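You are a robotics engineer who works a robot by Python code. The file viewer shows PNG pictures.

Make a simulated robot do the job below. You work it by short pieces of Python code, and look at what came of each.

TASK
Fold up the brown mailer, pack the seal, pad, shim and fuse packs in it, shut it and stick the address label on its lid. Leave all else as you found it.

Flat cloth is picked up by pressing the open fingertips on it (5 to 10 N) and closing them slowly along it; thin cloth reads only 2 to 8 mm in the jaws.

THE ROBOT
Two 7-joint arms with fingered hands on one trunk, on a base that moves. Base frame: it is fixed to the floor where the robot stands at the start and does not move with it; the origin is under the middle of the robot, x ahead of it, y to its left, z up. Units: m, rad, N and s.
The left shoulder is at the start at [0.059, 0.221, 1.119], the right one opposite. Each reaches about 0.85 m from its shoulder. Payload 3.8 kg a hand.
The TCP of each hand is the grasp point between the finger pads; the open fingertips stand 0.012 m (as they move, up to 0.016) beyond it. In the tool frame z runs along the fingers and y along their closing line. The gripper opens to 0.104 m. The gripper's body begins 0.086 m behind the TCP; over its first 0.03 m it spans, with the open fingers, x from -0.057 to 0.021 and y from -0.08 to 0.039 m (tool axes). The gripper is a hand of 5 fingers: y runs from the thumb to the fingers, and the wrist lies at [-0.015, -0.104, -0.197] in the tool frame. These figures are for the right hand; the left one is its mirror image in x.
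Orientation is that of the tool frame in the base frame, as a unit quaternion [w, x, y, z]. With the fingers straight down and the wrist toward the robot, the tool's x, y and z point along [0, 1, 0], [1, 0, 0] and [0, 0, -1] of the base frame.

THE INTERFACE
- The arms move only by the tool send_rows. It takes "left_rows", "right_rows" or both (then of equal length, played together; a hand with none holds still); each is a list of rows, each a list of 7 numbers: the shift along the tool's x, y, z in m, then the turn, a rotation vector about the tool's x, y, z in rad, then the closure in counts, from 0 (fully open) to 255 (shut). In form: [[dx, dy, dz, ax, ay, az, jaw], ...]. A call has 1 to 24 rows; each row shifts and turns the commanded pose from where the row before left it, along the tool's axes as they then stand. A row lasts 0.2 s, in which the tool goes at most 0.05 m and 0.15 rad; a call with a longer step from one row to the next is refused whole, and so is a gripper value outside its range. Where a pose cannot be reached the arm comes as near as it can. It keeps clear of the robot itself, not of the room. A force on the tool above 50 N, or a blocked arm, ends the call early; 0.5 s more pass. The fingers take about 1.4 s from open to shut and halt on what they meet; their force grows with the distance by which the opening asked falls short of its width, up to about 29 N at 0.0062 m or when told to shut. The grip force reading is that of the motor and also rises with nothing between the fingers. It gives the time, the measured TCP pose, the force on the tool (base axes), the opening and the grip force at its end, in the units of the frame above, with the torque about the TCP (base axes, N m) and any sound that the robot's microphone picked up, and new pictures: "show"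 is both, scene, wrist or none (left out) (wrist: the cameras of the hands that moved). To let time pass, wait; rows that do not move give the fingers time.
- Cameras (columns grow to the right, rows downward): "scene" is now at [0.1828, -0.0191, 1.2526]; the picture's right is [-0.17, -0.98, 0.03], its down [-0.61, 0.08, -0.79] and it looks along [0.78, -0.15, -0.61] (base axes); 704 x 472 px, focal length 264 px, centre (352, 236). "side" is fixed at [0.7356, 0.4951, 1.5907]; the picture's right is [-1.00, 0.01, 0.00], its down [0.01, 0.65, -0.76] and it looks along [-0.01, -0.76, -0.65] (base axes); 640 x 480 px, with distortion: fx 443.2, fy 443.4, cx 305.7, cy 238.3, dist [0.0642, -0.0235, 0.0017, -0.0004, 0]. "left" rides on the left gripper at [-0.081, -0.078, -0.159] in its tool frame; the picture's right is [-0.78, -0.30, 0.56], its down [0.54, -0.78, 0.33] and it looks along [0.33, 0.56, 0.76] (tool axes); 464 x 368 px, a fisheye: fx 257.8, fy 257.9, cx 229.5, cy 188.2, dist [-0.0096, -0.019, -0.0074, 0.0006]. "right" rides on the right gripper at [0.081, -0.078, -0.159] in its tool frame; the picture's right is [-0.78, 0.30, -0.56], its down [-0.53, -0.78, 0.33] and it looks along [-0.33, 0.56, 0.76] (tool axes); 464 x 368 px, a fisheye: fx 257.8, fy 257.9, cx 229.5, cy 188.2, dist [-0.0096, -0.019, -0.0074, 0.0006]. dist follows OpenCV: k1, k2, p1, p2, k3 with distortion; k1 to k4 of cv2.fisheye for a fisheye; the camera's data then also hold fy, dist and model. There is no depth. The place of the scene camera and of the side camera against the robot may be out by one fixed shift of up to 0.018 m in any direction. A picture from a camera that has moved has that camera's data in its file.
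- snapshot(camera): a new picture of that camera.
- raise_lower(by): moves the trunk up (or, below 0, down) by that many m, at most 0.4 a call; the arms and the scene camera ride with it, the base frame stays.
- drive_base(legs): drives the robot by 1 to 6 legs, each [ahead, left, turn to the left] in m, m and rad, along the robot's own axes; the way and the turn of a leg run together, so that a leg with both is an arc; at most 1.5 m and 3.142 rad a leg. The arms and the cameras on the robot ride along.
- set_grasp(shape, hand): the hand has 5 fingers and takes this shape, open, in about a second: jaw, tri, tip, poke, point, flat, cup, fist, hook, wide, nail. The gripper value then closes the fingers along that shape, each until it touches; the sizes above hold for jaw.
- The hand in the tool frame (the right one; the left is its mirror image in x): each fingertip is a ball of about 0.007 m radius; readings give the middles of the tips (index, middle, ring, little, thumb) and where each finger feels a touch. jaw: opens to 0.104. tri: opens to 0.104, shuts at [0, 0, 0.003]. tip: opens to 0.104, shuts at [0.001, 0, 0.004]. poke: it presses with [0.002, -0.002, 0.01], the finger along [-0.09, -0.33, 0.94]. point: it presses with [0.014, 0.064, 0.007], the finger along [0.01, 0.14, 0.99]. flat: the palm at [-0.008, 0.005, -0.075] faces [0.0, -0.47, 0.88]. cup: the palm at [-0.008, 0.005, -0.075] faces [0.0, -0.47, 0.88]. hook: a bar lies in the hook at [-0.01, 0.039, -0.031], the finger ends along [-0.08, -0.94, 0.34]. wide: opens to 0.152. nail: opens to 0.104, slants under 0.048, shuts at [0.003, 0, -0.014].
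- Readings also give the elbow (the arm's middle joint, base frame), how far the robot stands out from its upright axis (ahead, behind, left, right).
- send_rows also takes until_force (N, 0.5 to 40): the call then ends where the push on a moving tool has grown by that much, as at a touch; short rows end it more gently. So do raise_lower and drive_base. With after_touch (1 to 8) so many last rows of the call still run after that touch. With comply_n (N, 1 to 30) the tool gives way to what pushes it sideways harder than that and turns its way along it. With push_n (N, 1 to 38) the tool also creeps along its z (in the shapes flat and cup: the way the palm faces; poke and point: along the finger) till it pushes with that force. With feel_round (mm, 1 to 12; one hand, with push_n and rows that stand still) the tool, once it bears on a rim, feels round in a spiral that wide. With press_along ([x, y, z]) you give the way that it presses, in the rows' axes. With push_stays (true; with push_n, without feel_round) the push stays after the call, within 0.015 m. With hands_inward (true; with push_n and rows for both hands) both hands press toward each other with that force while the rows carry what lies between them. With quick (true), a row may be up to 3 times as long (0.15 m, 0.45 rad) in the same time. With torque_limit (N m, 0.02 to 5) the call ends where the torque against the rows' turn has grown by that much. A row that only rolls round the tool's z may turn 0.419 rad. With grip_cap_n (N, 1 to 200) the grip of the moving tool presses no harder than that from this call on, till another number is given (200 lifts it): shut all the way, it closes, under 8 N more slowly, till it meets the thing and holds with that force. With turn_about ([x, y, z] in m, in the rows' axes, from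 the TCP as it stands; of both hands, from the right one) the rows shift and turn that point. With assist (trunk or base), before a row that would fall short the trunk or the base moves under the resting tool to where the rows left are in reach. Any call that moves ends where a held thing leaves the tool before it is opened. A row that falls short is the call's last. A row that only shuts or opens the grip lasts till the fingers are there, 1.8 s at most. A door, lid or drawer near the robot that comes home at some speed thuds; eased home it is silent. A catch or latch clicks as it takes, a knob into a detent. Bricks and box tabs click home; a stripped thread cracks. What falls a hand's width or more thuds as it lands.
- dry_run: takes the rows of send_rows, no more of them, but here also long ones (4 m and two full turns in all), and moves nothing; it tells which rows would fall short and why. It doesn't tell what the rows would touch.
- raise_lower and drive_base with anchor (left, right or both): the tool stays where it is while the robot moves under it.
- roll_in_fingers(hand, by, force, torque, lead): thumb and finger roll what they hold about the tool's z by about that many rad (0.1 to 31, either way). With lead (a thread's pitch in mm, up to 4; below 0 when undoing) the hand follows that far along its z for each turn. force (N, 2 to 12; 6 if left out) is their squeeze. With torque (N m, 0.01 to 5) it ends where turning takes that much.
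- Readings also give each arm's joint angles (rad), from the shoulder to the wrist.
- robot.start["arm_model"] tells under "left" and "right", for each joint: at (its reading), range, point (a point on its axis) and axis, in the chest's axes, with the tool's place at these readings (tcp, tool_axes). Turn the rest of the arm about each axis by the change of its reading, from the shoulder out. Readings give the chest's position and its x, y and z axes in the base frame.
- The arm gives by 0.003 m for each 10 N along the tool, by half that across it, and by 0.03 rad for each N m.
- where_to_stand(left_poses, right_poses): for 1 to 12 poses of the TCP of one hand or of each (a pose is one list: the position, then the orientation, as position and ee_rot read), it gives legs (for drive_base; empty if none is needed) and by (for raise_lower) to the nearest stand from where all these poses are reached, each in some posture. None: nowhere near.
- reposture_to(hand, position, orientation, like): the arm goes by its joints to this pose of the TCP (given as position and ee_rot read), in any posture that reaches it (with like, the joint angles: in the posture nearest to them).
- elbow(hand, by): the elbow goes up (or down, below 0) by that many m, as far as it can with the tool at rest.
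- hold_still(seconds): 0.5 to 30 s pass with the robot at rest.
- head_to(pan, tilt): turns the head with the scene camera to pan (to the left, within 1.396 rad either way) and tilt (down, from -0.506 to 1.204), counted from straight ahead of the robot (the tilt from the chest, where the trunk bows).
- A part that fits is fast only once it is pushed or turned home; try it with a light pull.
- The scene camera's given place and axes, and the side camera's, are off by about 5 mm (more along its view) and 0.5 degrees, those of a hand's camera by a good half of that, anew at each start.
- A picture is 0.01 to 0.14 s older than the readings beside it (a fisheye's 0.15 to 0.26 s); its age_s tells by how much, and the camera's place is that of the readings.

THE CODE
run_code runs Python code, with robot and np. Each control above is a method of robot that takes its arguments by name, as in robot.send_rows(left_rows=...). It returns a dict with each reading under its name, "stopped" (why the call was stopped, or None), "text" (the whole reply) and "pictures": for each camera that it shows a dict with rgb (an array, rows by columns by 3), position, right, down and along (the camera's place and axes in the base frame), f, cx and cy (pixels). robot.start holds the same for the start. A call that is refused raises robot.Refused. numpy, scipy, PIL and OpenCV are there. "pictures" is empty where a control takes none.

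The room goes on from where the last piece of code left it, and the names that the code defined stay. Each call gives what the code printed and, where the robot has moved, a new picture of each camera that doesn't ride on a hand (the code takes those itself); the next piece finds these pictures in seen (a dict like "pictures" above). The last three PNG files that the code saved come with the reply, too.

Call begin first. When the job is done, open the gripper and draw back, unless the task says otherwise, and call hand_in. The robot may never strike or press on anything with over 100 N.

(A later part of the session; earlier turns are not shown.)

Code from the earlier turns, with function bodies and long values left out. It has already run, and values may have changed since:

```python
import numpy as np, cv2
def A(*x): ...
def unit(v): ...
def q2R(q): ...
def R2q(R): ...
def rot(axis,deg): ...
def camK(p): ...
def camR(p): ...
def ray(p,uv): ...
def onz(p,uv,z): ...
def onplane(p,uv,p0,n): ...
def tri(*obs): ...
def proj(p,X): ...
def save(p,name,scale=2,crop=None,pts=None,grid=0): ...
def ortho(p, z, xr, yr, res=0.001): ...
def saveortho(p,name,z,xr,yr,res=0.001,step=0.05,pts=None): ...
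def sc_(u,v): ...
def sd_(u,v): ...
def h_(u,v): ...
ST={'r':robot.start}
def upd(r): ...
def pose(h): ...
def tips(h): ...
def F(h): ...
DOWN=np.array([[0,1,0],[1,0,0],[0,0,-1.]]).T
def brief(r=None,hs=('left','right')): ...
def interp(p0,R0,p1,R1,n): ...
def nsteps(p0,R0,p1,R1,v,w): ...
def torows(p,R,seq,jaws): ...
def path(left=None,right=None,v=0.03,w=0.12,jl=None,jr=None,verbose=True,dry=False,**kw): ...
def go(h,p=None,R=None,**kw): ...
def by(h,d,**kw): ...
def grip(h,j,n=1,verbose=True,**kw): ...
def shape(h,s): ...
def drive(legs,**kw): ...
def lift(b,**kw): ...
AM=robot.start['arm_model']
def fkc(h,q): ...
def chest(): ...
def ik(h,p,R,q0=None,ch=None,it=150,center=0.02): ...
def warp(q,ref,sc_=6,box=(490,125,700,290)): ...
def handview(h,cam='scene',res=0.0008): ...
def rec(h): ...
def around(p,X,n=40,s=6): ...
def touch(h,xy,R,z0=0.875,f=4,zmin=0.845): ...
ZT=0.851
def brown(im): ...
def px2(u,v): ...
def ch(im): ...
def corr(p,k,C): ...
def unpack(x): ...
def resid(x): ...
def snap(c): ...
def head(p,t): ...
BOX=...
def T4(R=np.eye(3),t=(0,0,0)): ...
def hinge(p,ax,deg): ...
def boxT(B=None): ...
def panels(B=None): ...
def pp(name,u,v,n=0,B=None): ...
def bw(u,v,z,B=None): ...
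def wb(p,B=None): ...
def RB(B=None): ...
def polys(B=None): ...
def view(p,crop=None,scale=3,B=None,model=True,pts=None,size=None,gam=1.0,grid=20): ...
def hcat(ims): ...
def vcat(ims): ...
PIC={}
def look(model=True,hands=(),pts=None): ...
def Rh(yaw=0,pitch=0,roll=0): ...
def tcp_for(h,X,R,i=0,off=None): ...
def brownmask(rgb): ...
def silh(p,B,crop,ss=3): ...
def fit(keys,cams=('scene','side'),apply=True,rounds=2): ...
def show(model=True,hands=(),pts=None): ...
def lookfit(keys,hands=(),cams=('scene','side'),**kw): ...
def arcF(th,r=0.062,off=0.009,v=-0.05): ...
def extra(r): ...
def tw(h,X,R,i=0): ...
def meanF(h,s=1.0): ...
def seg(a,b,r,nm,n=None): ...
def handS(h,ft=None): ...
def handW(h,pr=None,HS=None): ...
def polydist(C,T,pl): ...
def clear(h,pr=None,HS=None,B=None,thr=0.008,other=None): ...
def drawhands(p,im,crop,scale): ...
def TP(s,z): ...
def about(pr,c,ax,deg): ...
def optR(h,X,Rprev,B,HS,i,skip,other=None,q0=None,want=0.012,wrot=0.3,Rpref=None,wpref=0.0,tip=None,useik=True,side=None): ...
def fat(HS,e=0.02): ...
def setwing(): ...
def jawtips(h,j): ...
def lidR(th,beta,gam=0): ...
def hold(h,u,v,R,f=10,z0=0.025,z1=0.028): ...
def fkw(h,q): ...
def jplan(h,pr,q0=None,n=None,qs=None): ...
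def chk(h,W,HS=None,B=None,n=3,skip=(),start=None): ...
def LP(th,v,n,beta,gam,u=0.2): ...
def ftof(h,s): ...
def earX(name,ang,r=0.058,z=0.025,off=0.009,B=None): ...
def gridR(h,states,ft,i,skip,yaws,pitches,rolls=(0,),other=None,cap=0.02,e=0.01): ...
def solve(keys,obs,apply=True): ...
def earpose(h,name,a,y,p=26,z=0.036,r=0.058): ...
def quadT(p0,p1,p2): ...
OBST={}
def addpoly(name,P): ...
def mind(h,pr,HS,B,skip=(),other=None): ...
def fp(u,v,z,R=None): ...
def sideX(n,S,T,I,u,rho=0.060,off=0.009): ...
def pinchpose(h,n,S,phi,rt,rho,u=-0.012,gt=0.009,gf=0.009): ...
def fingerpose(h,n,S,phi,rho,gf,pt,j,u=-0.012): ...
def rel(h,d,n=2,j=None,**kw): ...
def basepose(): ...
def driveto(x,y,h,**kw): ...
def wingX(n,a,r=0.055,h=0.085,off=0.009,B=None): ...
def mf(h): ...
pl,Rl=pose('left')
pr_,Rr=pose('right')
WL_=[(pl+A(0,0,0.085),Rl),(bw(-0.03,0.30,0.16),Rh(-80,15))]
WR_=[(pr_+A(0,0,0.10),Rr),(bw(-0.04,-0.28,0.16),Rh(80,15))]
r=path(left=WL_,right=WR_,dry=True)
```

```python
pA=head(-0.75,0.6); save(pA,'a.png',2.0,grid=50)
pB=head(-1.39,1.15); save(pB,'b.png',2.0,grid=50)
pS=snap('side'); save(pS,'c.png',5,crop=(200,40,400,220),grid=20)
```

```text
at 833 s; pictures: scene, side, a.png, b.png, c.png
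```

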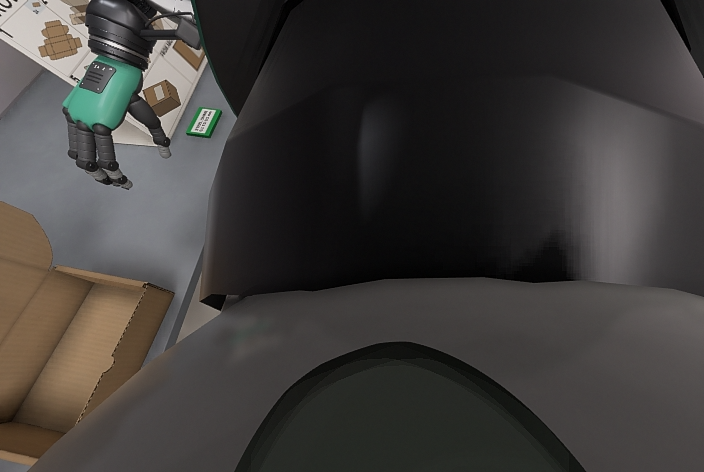

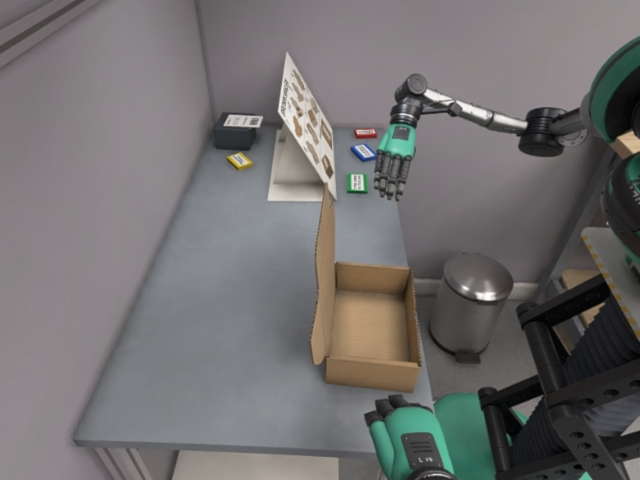

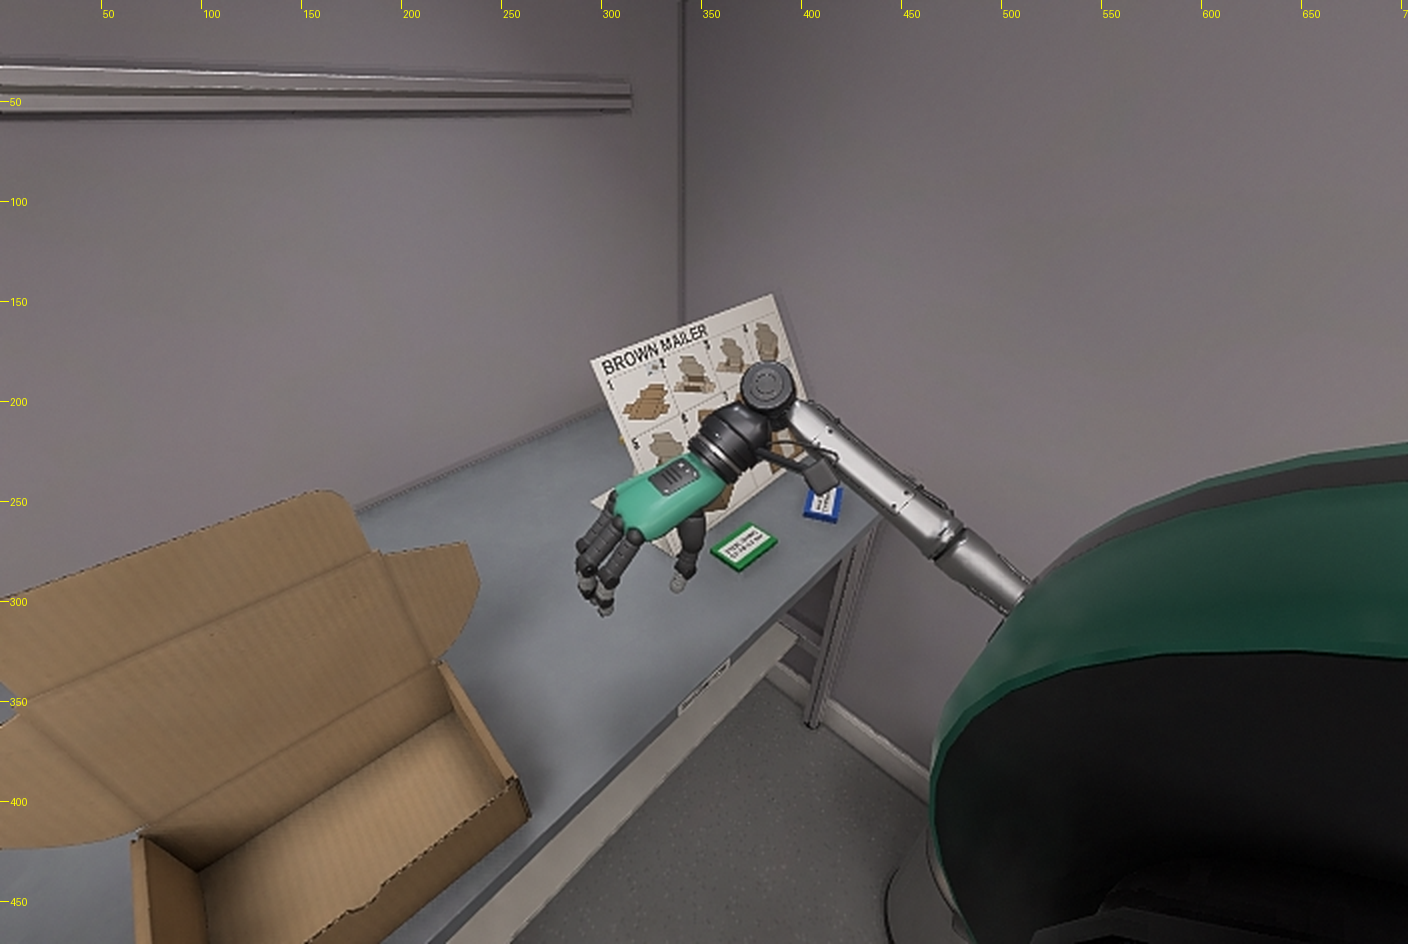

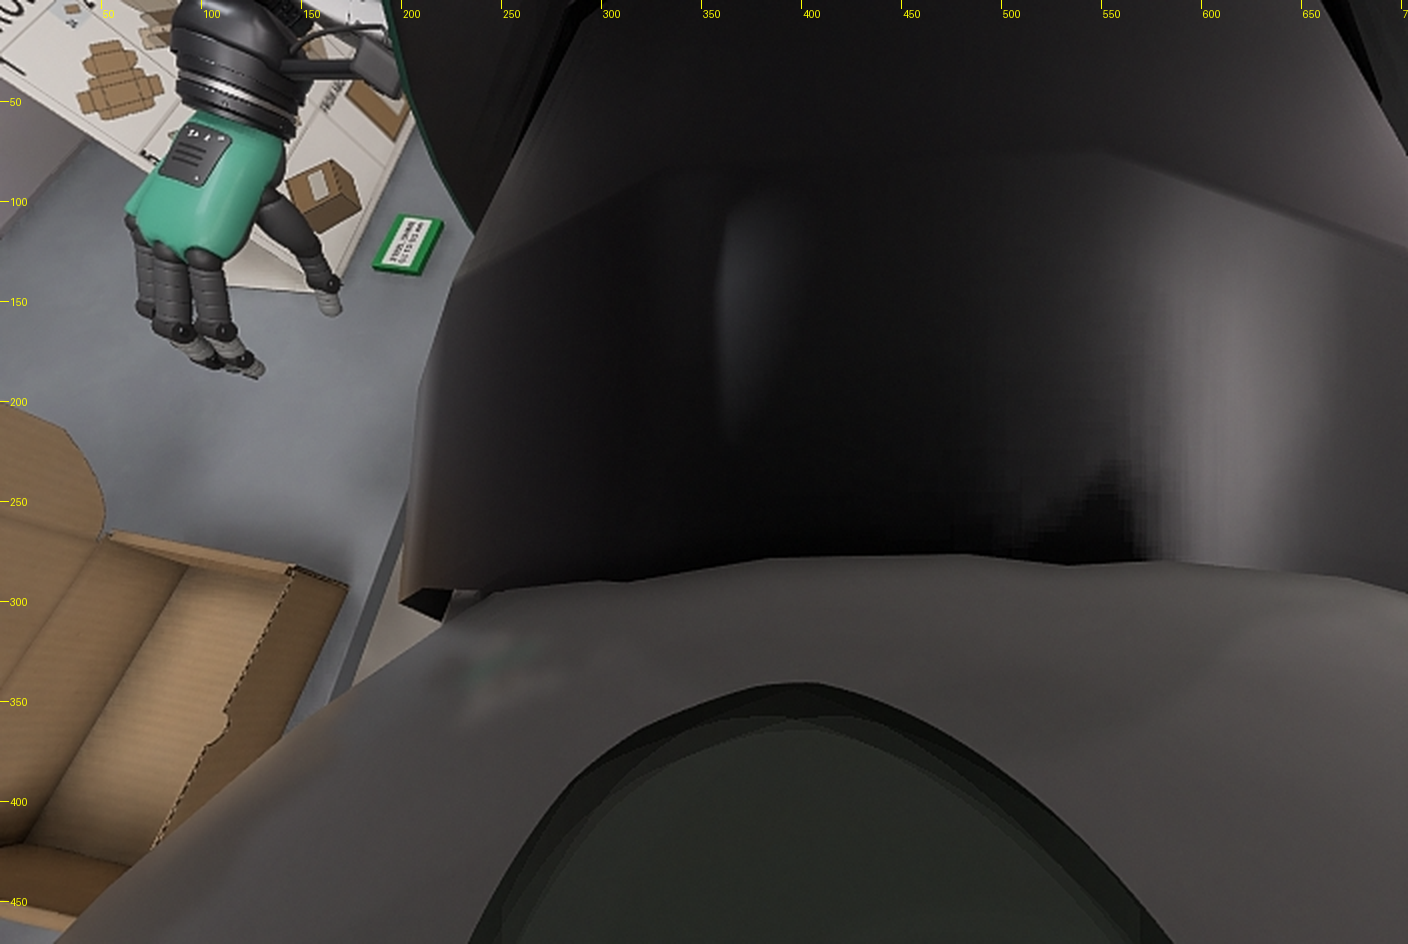

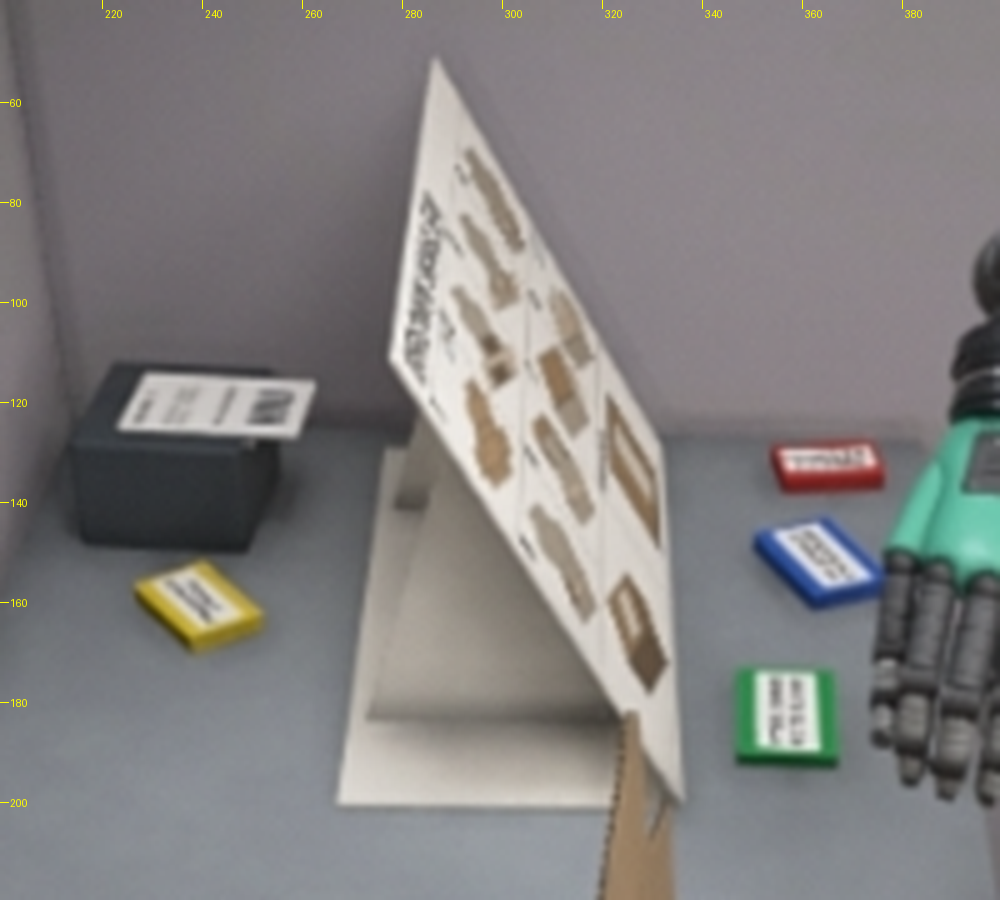

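```python
pC=head(0,1.2); pL=snap('left'); pR=snap('right'); pS=snap('side')
save(pC,'a.png',2.0,grid=50)
save(hcat([view(pL,(232,0,464,368),2.6,model=False),view(pR,(0,0,232,368),2.6,model=False)]),'b.png',1)
save(pS,'c.png',2.6,crop=(380,0,640,480),grid=20)
print(ST['r']['text'])
```

```text
time: 834.8
left_position: [0.6121, 0.2458, 1.0092]
left_ee_rot: [0.132, 0.991, 0.024, 0.002]
left_contact_force: [-0.2, 0.2, -0.4]
left_moment: [0.01, -0.01, -0.03]
left_finger_gap: 0.0505
left_gripper_force: 0.0
left_shape: jaw
left_fingertips: [[-0.0057, 0.0316, 0.0043], [0.0109, 0.0315, 0.004], [0.0282, 0.0336, -0.0009], [0.0439, 0.0348, -0.0118], [-0.0008, -0.0341, 0.0033]]
left_joint angles: [0.159, 1.047, -0.047, 1.695, 1.929, -1.424, -1.26]
left_elbow: [0.2995, 0.4573, 1.1378]
right_position: [0.5299, -0.3288, 1.0122]
right_ee_rot: [0.019, 0.148, 0.98, 0.129]
right_contact_force: [-0.5, 0.9, -0.1]
right_moment: [0.01, -0.02, 0.0]
right_finger_gap: 0.067
right_gripper_force: 0.0
right_shape: jaw
right_fingertips: [[0.0055, 0.0405, 0.0041], [-0.0105, 0.041, 0.0035], [-0.0285, 0.0405, 0.0002], [-0.0428, 0.0424, -0.0114], [-0.0003, -0.0421, 0.0033]]
right_joint angles: [0.12, 0.815, 0.122, 1.803, 1.71, -1.578, -1.143]
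right_elbow: [0.1826, -0.4459, 1.0872]
trunk travel left (down, up): [-0.352, 0.105]
robot x, y, heading: [0.1725, -0.0004, -0.125]
stands out: [0.467, 0.381, 0.542, 0.505]
chest position: [0.1518, -0.0017, 1.2805]
chest axes: [[0.9919, -0.1236, -0.0306], [0.1237, 0.9923, 0.0], [0.0304, -0.0038, 0.9995]]
head pan, tilt: [0.0, 1.201]
at 835 s; pictures: scene, side, a.png, b.png, c.png
```

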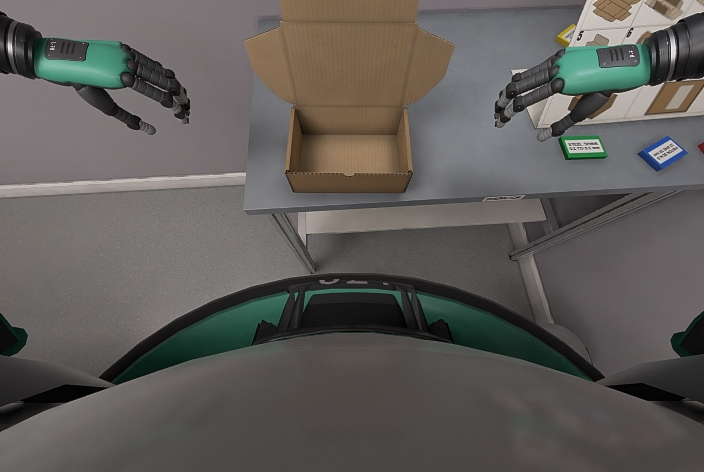

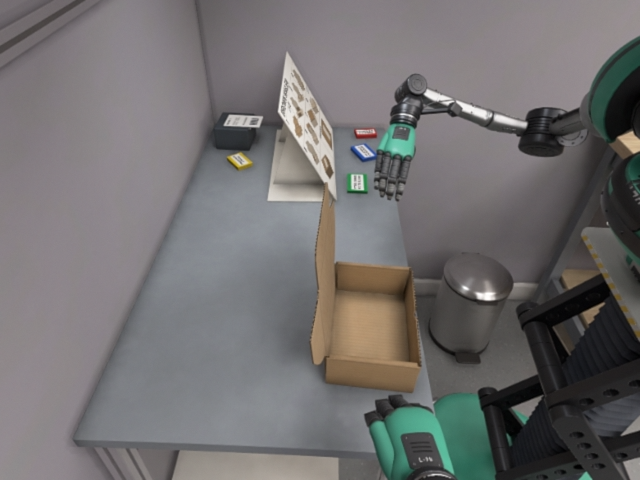

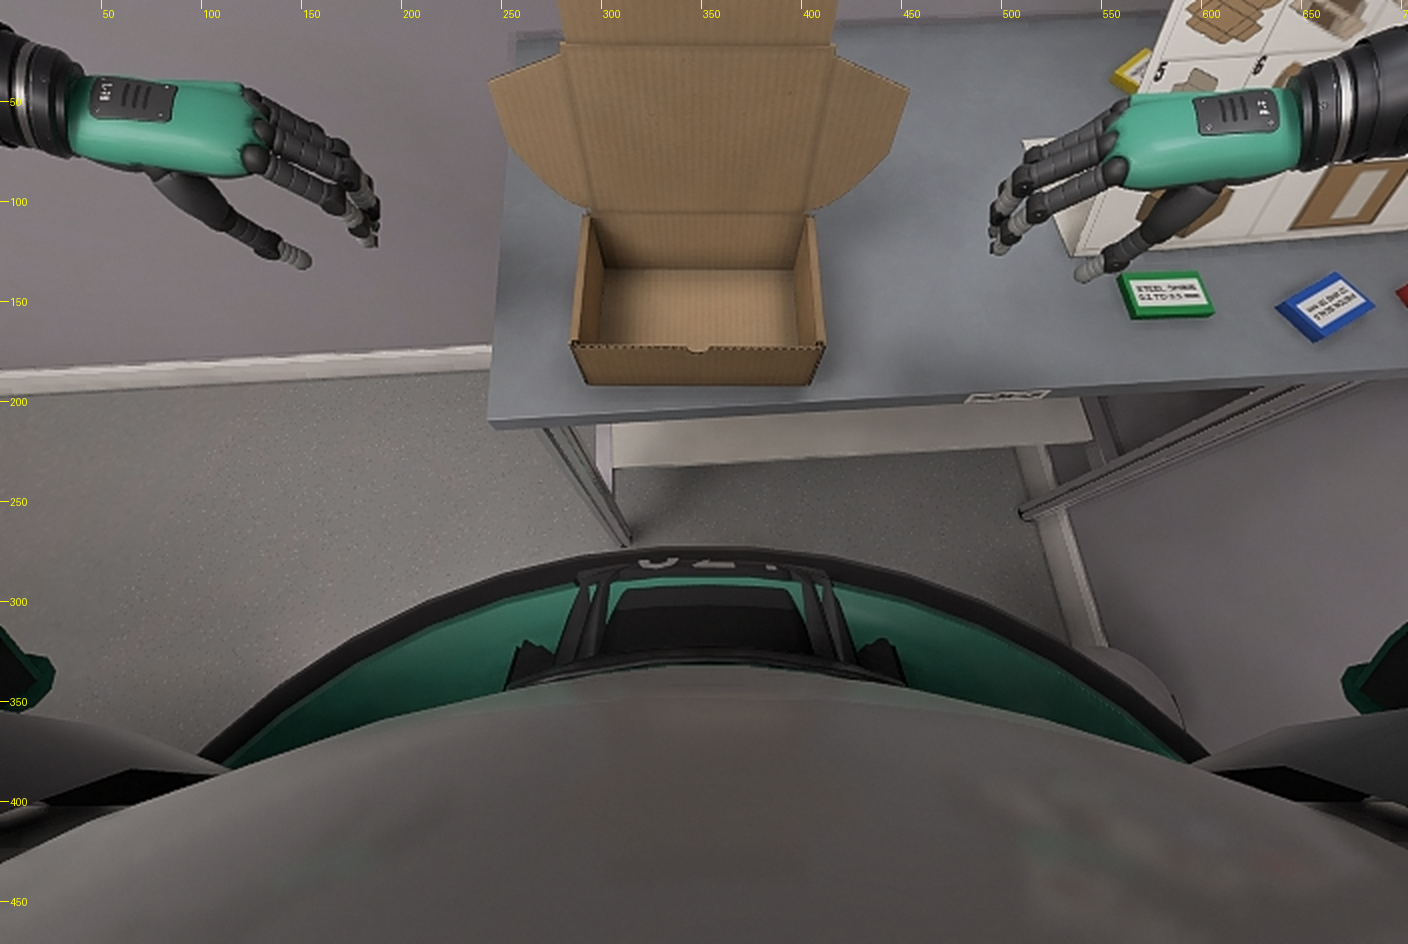

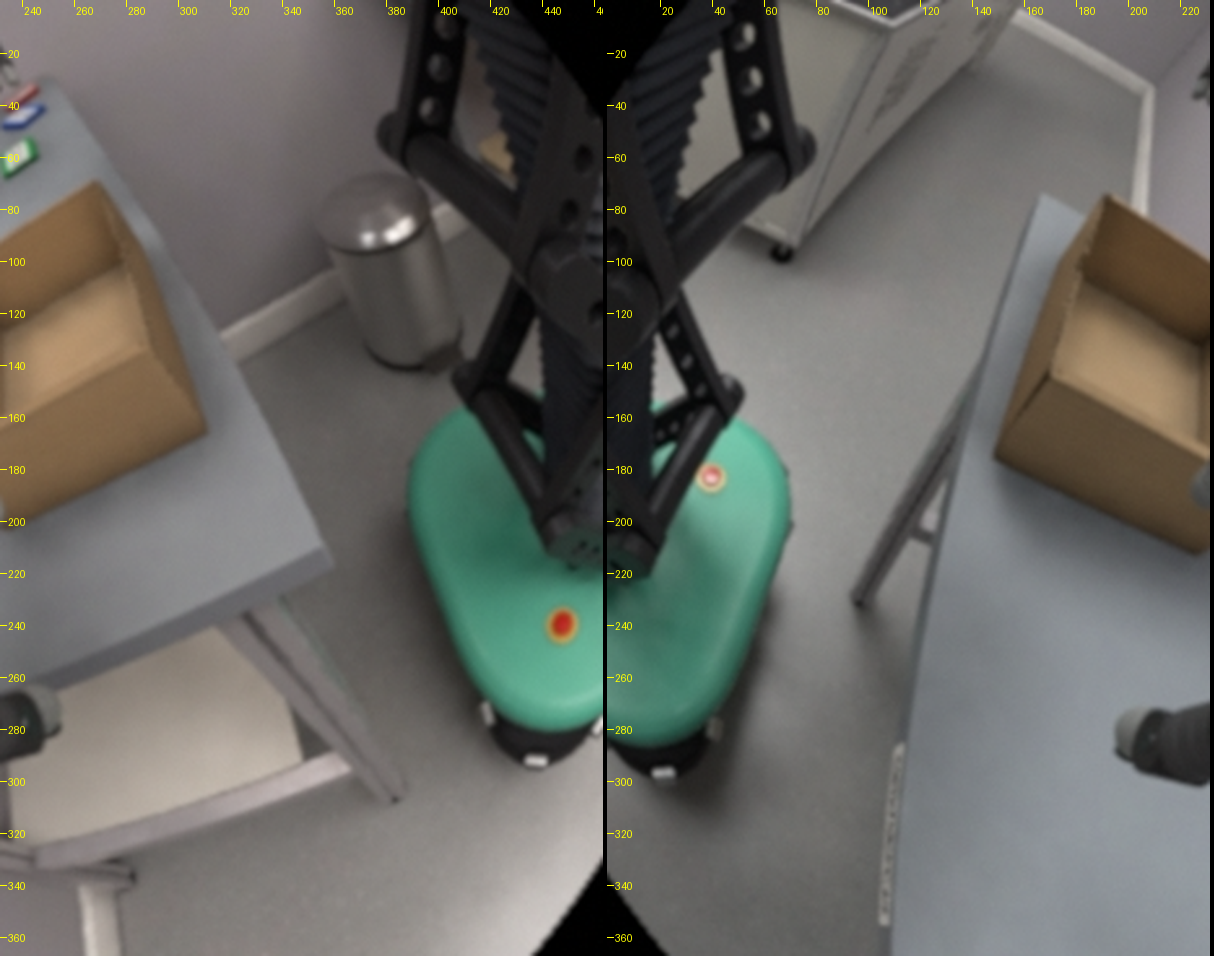

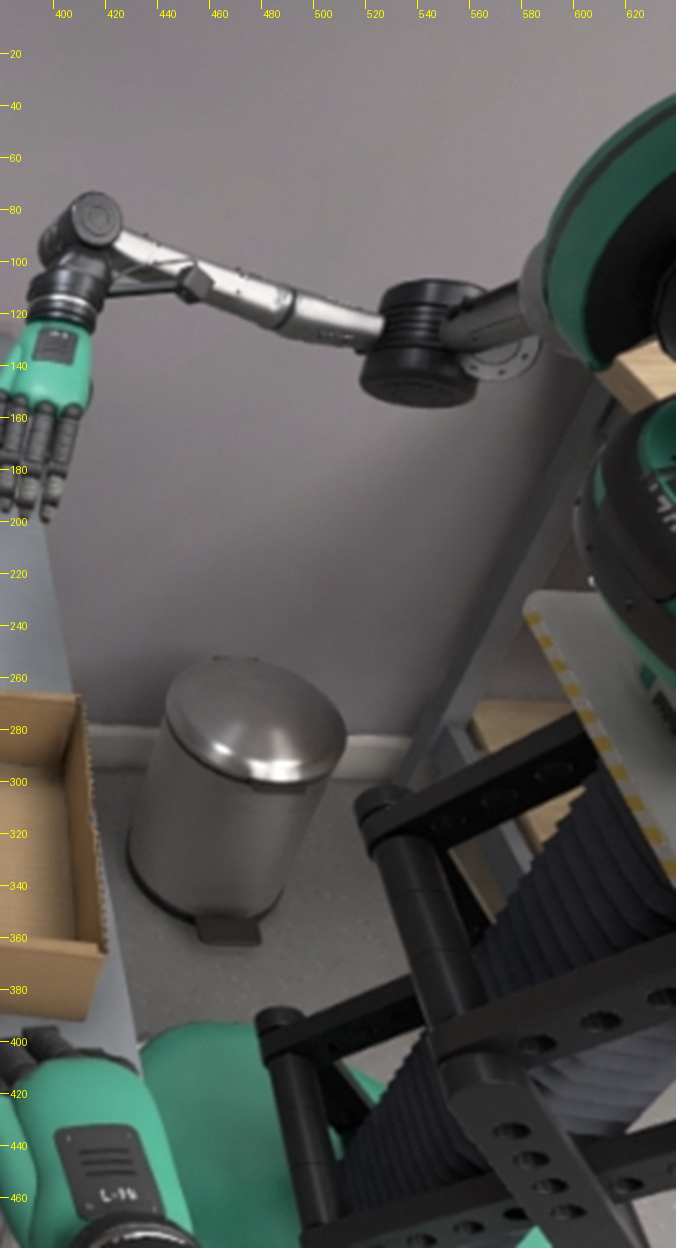

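```python
def tob(X): b=basepose(); return (rot([0,0,1],-np.degrees(b[2]))@(A(X)-A(b[0],b[1],0)))
X,e=tri((pL,(385,53)),(pS,(526,310))); print('bar right',tob(X),e)
X,e=tri((pR,(72,57)),(pS,(558,410))); print('bar left',tob(X),e)
X,e=tri((pL,(413,147)),(pS,(488,394))); print('low bar right',tob(X),e)
X,e=tri((pL,(448,240)),(pR,(40,183))); print('button',tob(X),e)
for z in (0.1,0.2):
    print(z,'L',[tob(onz(pL,uv,z))[:2].round(2).tolist() for uv in ((410,158),(394,172),(389,190),(397,225),(410,262),(425,277),(445,281),(462,275))])
    print(z,'R',[tob(onz(pR,uv,z))[:2].round(2).tolist() for uv in ((50,162),(66,178),(70,197),(62,230),(48,268),(32,283),(15,286),(1,281))])
print('wheels',tob(onz(pL,(438,294),0.05)),tob(onz(pL,(418,274),0.05)),tob(onz(pR,(22,298),0.05)),tob(onz(pR,(42,280),0.05)))
print('bin',[onz(pS,uv,0.01).round(3).tolist() for uv in ((456,362),(480,362),(428,322),(440,345),(489,335))], tri((pL,(399,141)),(pS,(468,361))))
print('legs',tri((pR,(96,231)),(pL,(384,307))),onz(pC,(313,272),0),onz(pC,(511,257),0))
print('wall base',[onz(pS,uv,0).round(3).tolist() for uv in ((420,297),(520,300))],[onz(pC,uv,0).round(3).tolist() for uv in ((508,225),(535,322))])
print('rack leg',onz(pS,(520,330),0))
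print('table corner R',onz(pS,(384,127),ZT),onz(pS,(212,127),ZT),onz(pS,(300,126),ZT))
```

```text
bar right [ 0.0899 -0.142   0.8116] [0.0011, 0.0011]
bar left [0.1054 0.1044 0.8328] [0.0008, 0.0008]
low bar right [ 0.0725 -0.16    0.4301] [0.0018, 0.0018]
button [0.0791 0.1356 0.2626] [0.0043, 0.0043]
0.1 L [[0.02, -0.37], [0.13, -0.34], [0.19, -0.26], [0.22, -0.08], [0.22, 0.1], [0.18, 0.18], [0.1, 0.24], [0.02, 0.25]]
0.1 R [[0.04, 0.36], [0.15, 0.32], [0.21, 0.24], [0.23, 0.07], [0.23, -0.11], [0.18, -0.2], [0.11, -0.24], [0.05, -0.25]]
0.2 L [[0.04, -0.29], [0.15, -0.27], [0.2, -0.2], [0.23, -0.03], [0.23, 0.13], [0.19, 0.2], [0.12, 0.25], [0.05, 0.26]]
0.2 R [[0.06, 0.29], [0.16, 0.25], [0.22, 0.18], [0.24, 0.03], [0.23, -0.14], [0.19, -0.22], [0.13, -0.26], [0.07, -0.27]]
wheels [0.1385 0.2645 0.05  ] [0.2003 0.145  0.05  ] [ 0.1478 -0.268   0.05  ] [ 0.2129 -0.1568  0.05  ]
bin [[0.117, -0.548, 0.01], [0.02, -0.549, 0.01], [0.186, -0.75, 0.01], [0.162, -0.629, 0.01], [-0.059, -0.681, 0.01]] (array([ 0.151 , -0.4319,  0.1846]), [0.0086, 0.0086])
legs (array([ 0.58  ,  0.1562, -0.0446]), [0.0035, 0.0035]) [0.563  0.1407 0.    ] [ 0.5144 -0.9083  0.    ]
wall base [[0.187, -0.904, 0.0], [-0.27, -0.887, 0.0]] [[0.694, -0.951, 0.0], [0.182, -0.918, 0.0]]
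rack leg [-0.2061 -0.7161  0.    ]
table corner R [ 0.4514 -0.9474  0.851 ] [ 1.0569 -0.9488  0.851 ] [ 0.7478 -0.9572  0.851 ]
at 835 s; pictures: none, as the robot has not moved
```

```python
src=r'''
def stand_ch(x,y,h,dz=0):
    cp,cR=chest(); b=basepose(); Rz=rot([0,0,1],np.degrees(h-b[2]))
    return A(x,y,dz)+Rz@(cp-A(b[0],b[1],0)),Rz@cR
def baseclear(x,y,h):
    Rz=rot([0,0,1],np.degrees(h))[:2,:2]; C=A([[0.115,0.155],[0.115,-0.155],[-0.256,0]])
    C=np.vstack([np.linspace(C[i],C[(i+1)%3],8) for i in range(3)])@Rz.T+A(x,y); o={}
    o['bin']=np.linalg.norm(C-A(0.065,-0.73),axis=1).min()-0.125-0.13
    o['pedal']=min(np.linalg.norm(C-A(px,-0.548),axis=1).min() for px in (0.02,0.07,0.12))-0.125
    o['legL']=np.linalg.norm(C-A(0.565,0.14),axis=1).min()-0.125-0.035
    o['shelf']=0.64-C[:,0].max()-0.125
    o['rack']=np.linalg.norm(C-A(-0.21,-0.70),axis=1).min()-0.125-0.03
    T=A([[0.13,0.15],[0.13,-0.15],[-0.2,0.15],[-0.2,-0.15]])@Rz.T+A(x,y)
    o['table']=(0.499+0.06*(T[:,1]+0.15)-T[:,0]).min()
    return {k:round(float(v),3) for k,v in o.items()}
def armS(pts):
    S=seg(pts[1],pts[3],0.045,'upper')+[(pts[3],0.075,'elbow')]+seg(pts[3],pts[5],0.036,'fore')
    return np.array([s[0] for s in S]),np.array([s[1] for s in S]),[s[2] for s in S]
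def roomd(C,r,n,B=None,box=True):
    o={}; n=np.array(n)
    def put(k,d): i=int(np.argmin(d)); o[k]=(float(d[i]),n[i])
    for k,(T,pl) in OBST.items():
        if k in('wallR','wallB','green'): continue
        put(k,polydist(C,T,pl)-r)
    put('wallR',C[:,1]-(WR0-0.06*(C[:,0]-0.5))-r); put('wallB',WB0+0.06*(C[:,1]+0.9)-C[:,0]-r)
    put('table',np.where((C[:,0]+r>0.499+0.06*(C[:,1]+0.15))&(C[:,1]-r<0.18),C[:,2]-ZT-r,1))
    for k,(c,Rb,hs) in BLK.items():
        q=np.abs((C-c)@Rb)-hs; put(k,np.linalg.norm(np.maximum(q,0),axis=1)+np.minimum(q.max(1),0)-r)
    if box:
        for k,(T,pl) in panels(B).items():
            if k in('base','F','B','LID','TUCK','WL','WR','SL','SR','IL','IR'): put(k,polydist(C,T,pl)-r)
    return o
def fmt(o,n=5,skip=()): return ', '.join('%s/%s %d'%(k,v[1],v[0]*1000) for k,v in sorted(o.items(),key=lambda kv:kv[1][0]) if k not in skip and v[0]<0.15)[:26*n]
def full(h,pr,ch=None,q0=None,HS=None,B=None):
    q,e,a,m,pts=ik(h,pr[0],pr[1],q0=q0,ch=ch)
    C1,r1,n1=handW(h,pr[:2],HS); C2,r2,n2=armS(pts)
    return q,e,a,m,pts,roomd(C1,r1,n1,B),roomd(C2,r2,n2,B)
def rep(h,pr,ch=None,q0=None,HS=None,B=None,skip=()):
    q,e,a,m,pts,oh,oa=full(h,pr,ch,q0,HS,B)
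    print('e %.3f a %.1f m %.2f'%(e,a,m),'q',q.round(2),'elb',pts[3].round(2),'\n    hand:',fmt(oh,3,skip),'\n    arm:',fmt(oa,3)); return q
def Rw(yaw=0,pitch=0,roll=0): return rot([0,0,1],yaw)@rot([1,0,0],roll)@rot([0,1,0],-pitch)@DOWN
def fromb(X,b=None): b=basepose() if b is None else b; return rot([0,0,1],np.degrees(b[2]))@A(X)+A(b[0],b[1],0)
def Rb_(yaw=0,pitch=0,roll=0): return Rw(np.degrees(basepose()[2])+yaw,pitch,roll)
def now(h):
    q=A(ST['r'][h+'_joint angles']); cp,cR=chest(); pts=fkc(h,q)[2]@cR.T+cp
    print(h,'elb',ST['r'][h+'_elbow'],'q',q.round(2),'\n    hand:',fmt(roomd(*handW(h)),3),'\n    arm:',fmt(roomd(*armS(pts)),3))
def drivechk(x,y,h,n=8,dz=0):
    b=basepose(); worst={}; wb_={}
    S=[]
    for hh in('left','right'):
        cp,cR=chest(); pts=fkc(hh,A(ST['r'][hh+'_joint angles']))[2]@cR.T+cp
        for C,r,nn in (handW(hh),armS(pts)): S.append((C,r,[hh[0]+'.'+k for k in nn]))
    C=np.vstack([s[0] for s in S]); r=np.concatenate([s[1] for s in S]); nn=sum([s[2] for s in S],[])
    dh=h-b[2]; d=A(x-b[0],y-b[1],0)
    for t in np.linspace(0,1,n+1):
        dt=d*t if abs(dh)<1e-3 else rot([0,0,1],np.degrees(dh*(t-1)/2))@d*np.sin(dh*t/2)/np.sin(dh/2)
        Ct=(C-A(b[0],b[1],0))@rot([0,0,1],np.degrees(dh*t)).T+A(b[0],b[1],dz)+dt
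        for k,v in roomd(Ct,r,nn).items():
            if v[0]<worst.get(k,(9,))[0]: worst[k]=v
        for k,v in baseclear(b[0]+dt[0],b[1]+dt[1],b[2]+dh*t).items(): wb_[k]=min(wb_.get(k,9),v)
    print('drive: arms',fmt(worst,4),'| base',wb_); return min(min(v[0] for v in worst.values()),min(wb_.values()))
'''
open('lib7.py','w').write(src); exec(src)
WR0=-0.952; WB0=1.06
BLK={'disp':(A(0.975,-0.86,ZT+0.04),np.eye(3),A(0.06,0.06,0.04))}
now('left'); now('right')
print(AM['left']['range'],AM['right']['range'])
zt=ZT+0.014
for nm,uvs in (('green',((347,173),(366.5,173),(367,190.5),(346.5,190.3))),('blue',((350.5,146.5),(365,143),(377,155),(362.5,158.5))),('red',((353.5,128),(374,127.5),(376,133.5),(356,134))),('yellow',((226.5,156),(240.5,151.5),(252.5,162),(238.5,167)))):
    P=np.array([onz(pS,uv,zt) for uv in uvs]); print(nm,P.mean(0),np.linalg.norm(P-np.roll(P,1,0),axis=1)); print(P[:,:2].tolist())
```

```text
left elb [0.2995, 0.4573, 1.1378] q [ 0.16  1.05 -0.05  1.7   1.93 -1.42 -1.26] 
    hand: WL/lit2 119 
    arm: 
right elb [0.1826, -0.4459, 1.0872] q [ 0.12  0.82  0.12  1.8   1.71 -1.58 -1.14] 
    hand: WR/lit2 103, table/thumb3 139, SR/idx3 140, IR/idx3 147, F/idx3 147 
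    arm: 
[[-1.15192, 2.96706], [-0.40143, 2.56563], [-2.56563, 2.56563], [0.03491, 2.51327], [-2.86234, 2.86234], [-2.00713, 2.00713], [-3.00197, 3.00197]] [[-1.15192, 2.96706], [-0.40143, 2.56563], [-2.56563, 2.56563], [0.03491, 2.51327], [-2.86234, 2.86234], [-2.00713, 2.00713], [-3.00197, 3.00197]]
green [ 0.5827 -0.5855  0.865 ] [0.0897 0.058  0.0907 0.0578]
[[0.6074240087908048, -0.6305893998567915], [0.5494456397360186, -0.6301499052603132], [0.5580545255234075, -0.5398837335677305], [0.6158200278252225, -0.5412597686959588]]
blue [ 0.544  -0.7607  0.865 ] [0.0808 0.0542 0.0818 0.052 ]
[[0.5838838341388795, -0.7872423798504993], [0.5345199530629752, -0.8095884087848035], [0.5050068229352396, -0.7333125182410676], [0.5527577634158144, -0.7126897893418427]]
red [ 0.5259 -0.8938  0.865 ] [0.0432 0.0711 0.0431 0.0679]
[[0.562960430251915, -0.9138672452893053], [0.49191075276575397, -0.9167715909831182], [0.4904307023365069, -0.873729366482126], [0.5583101440240665, -0.8709332298151564]]
yellow [ 0.9353 -0.711   0.865 ] [0.0777 0.0493 0.0764 0.0491]
[[0.9775091011343873, -0.7289988746143059], [0.9366387095912805, -0.7566484257171457], [0.8935302756749179, -0.6935597617087605], [0.9334593144976536, -0.6649392452369671]]
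at 835 s; pictures: none, as the robot has not moved
```

```python
S1=(0.235,-0.30,-0.55); print(baseclear(*S1))
ch1=stand_ch(*S1)
ftg=jawtips('right',50); HSg=handS('right',ftg)
for nm,P,yaw in (('green',(0.5827,-0.5855),-5.5),('blue',(0.544,-0.7607),23),('red',(0.526,-0.882),2)):
    for z in (0.013,0.12):
        print(nm,z,end=' '); rep('right',(A(P[0],P[1],ZT+z),Rw(yaw,0)),ch1,HS=HSg,skip=('table',))
for X,y,p in (((0.33,0.27,1.28),-45,50),((0.3,0.33,1.25),-50,30),((0.25,0.40,1.22),-60,20)):
    print(X,end=' '); rep('left',(fromb(X),Rb_(y,p)))
```

```text
{'bin': 0.047, 'pedal': 0.017, 'legL': 0.238, 'shelf': 0.101, 'rack': 0.341, 'table': 0.069}
green 0.013 e 0.000 a 0.0 m 0.64 q [ 0.25  0.41 -0.63  1.87  0.3  -1.16  0.27] elb [ 0.15 -0.63  1.02] 
    hand: card/mid2 3, cardfoot/idx3 5, cardleg/mid2 33 
    arm: 
green 0.12 e 0.000 a 0.0 m 0.45 q [ 0.57  0.6  -0.79  2.06  0.53 -1.36  0.51] elb [ 0.18 -0.7   1.07] 
    hand: card/mid2 55, cardleg/mid2 77, cardfoot/idx3 104 
    arm: 
blue 0.013 e 0.000 a 0.0 m 0.91 q [ 0.43  0.68 -0.45  1.48  1.19 -1.1  -0.76] elb [ 0.14 -0.71  1.07] 
    hand: card/ring2 27, cardfoot/ring2 27, wallR/wrist 76, cardleg/idx2 147 
    arm: wallR/fore 97
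blue 0.12 e 0.000 a 0.0 m 0.81 q [ 0.6   0.86 -0.54  1.67  1.33 -1.2  -0.56] elb [ 0.13 -0.75  1.12] 
    hand: wallR/wrist 76, card/ring2 80, cardfoot/mid3 113 
    arm: wallR/fore 97
red 0.013 e 0.000 a 0.0 m 0.96 q [ 0.47  0.68 -0.3   1.25  1.11 -1.04 -0.67] elb [ 0.15 -0.72  1.08] 
    hand: wallR/wrist -13, cardfoot/ring2 43, card/ring2 44 
    arm: wallR/fore 10
red 0.12 e 0.000 a 0.0 m 0.84 q [ 0.59  0.87 -0.39  1.45  1.23 -1.16 -0.46] elb [ 0.13 -0.75  1.13] 
    hand: wallR/wrist -13, card/mid2 96, cardfoot/mid3 119 
    arm: wallR/fore 10
(0.33, 0.27, 1.28) e 0.000 a 0.0 m 0.10 q [-0.1   0.6   0.94  2.41  1.9  -1.27 -0.4 ] elb [0.23 0.4  1.05] 
    hand:  
    arm: 
(0.3, 0.33, 1.25) e 0.000 a 0.0 m 0.29 q [-0.26  0.87  1.1   2.22  2.06 -1.52 -0.48] elb [0.21 0.46 1.11] 
    hand:  
    arm: 
(0.25, 0.4, 1.22) e 0.000 a 0.0 m 0.22 q [-0.48  0.94  1.28  2.02  2.2  -1.78 -0.77] elb [0.18 0.47 1.14] 
    hand:  
    arm:
at 835 s; pictures: none, as the robot has not moved
```

```python
PARKL=lambda:(fromb((0.32,0.32,1.25)),Rb_(-50,30))
W=[(pose('left')[0]+A(-0.03,0.03,0.12),Rb_(-70,22)),PARKL()]
WR_=[(fromb((0.40,-0.26,1.04)),Rb_(50,8)),(fromb((0.40,-0.24,1.04)),Rb_(30,5))]
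r=path(left=W,right=WR_,dry=True)
if 'every row' in r['text']: path(left=W,right=WR_,v=0.035)
now('left'); now('right')
S1=(0.25,-0.29,-0.55)
if drivechk(*S1)>0.025:
    driveto(*S1)
    pA=head(-0.2,0.85); pR=snap('right'); save(pA,'a.png',2.0,grid=50); save(pR,'b.png',3,grid=50)
```

```text
every row is in reach
left fingertips at the last pose, as now bent (base frame): [[0.54, 0.249, 1.262], [0.554, 0.258, 1.262], [0.568, 0.269, 1.266], [0.578, 0.28, 1.278], [0.514, 0.301, 1.23]]
right fingertips at the last pose, as now bent (base frame): [[0.576, -0.267, 1.038], [0.583, -0.282, 1.038], [0.589, -0.298, 1.042], [0.594, -0.311, 1.054], [0.502, -0.304, 1.032]]
L [0.5273 0.2777 1.2491] err [-0.0026  0.0005 -0.0009] ang 0.7 F [0.3, 0.0, -0.1] gap 0.0505 gf 0.0
R [ 0.5396 -0.2875  1.0386] err [ 0.0001  0.0009 -0.0014] ang 0.5 F [0.0, 0.1, 0.5] gap 0.067 gf 0.0
left elb [0.2172, 0.4602, 1.1216] q [-0.26  0.91  1.05  2.22  2.04 -1.45 -0.48] 
    hand:  
    arm: 
right elb [0.1502, -0.441, 1.0821] q [-0.05  0.82  0.13  2.34  0.98 -1.33  0.02] 
    hand: WR/mid2 83, LID/idx1 126, TUCK/idx1 130, SR/idx3 134, IR/idx3 139 
    arm: 
drive: arms TUCK/l.thumb3 71, WR/r.mid2 83, LID/r.idx1 126, SL/l.elbow 129, F/l.elbow 130, IL/l.elbow 132, SR/r.idx3 | base {'bin': 0.065, 'pedal': 0.035, 'legL': 0.07, 'shelf': 0.086, 'rack': 0.359, 'table': 0.055}
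leg [ 0.1703 -0.2495] -0.42500000000000004
base [0.2483, -0.2984, -0.546] [0.468, 0.379, 0.534, 0.515]
at 841 s; pictures: scene, side, a.png, b.png
```

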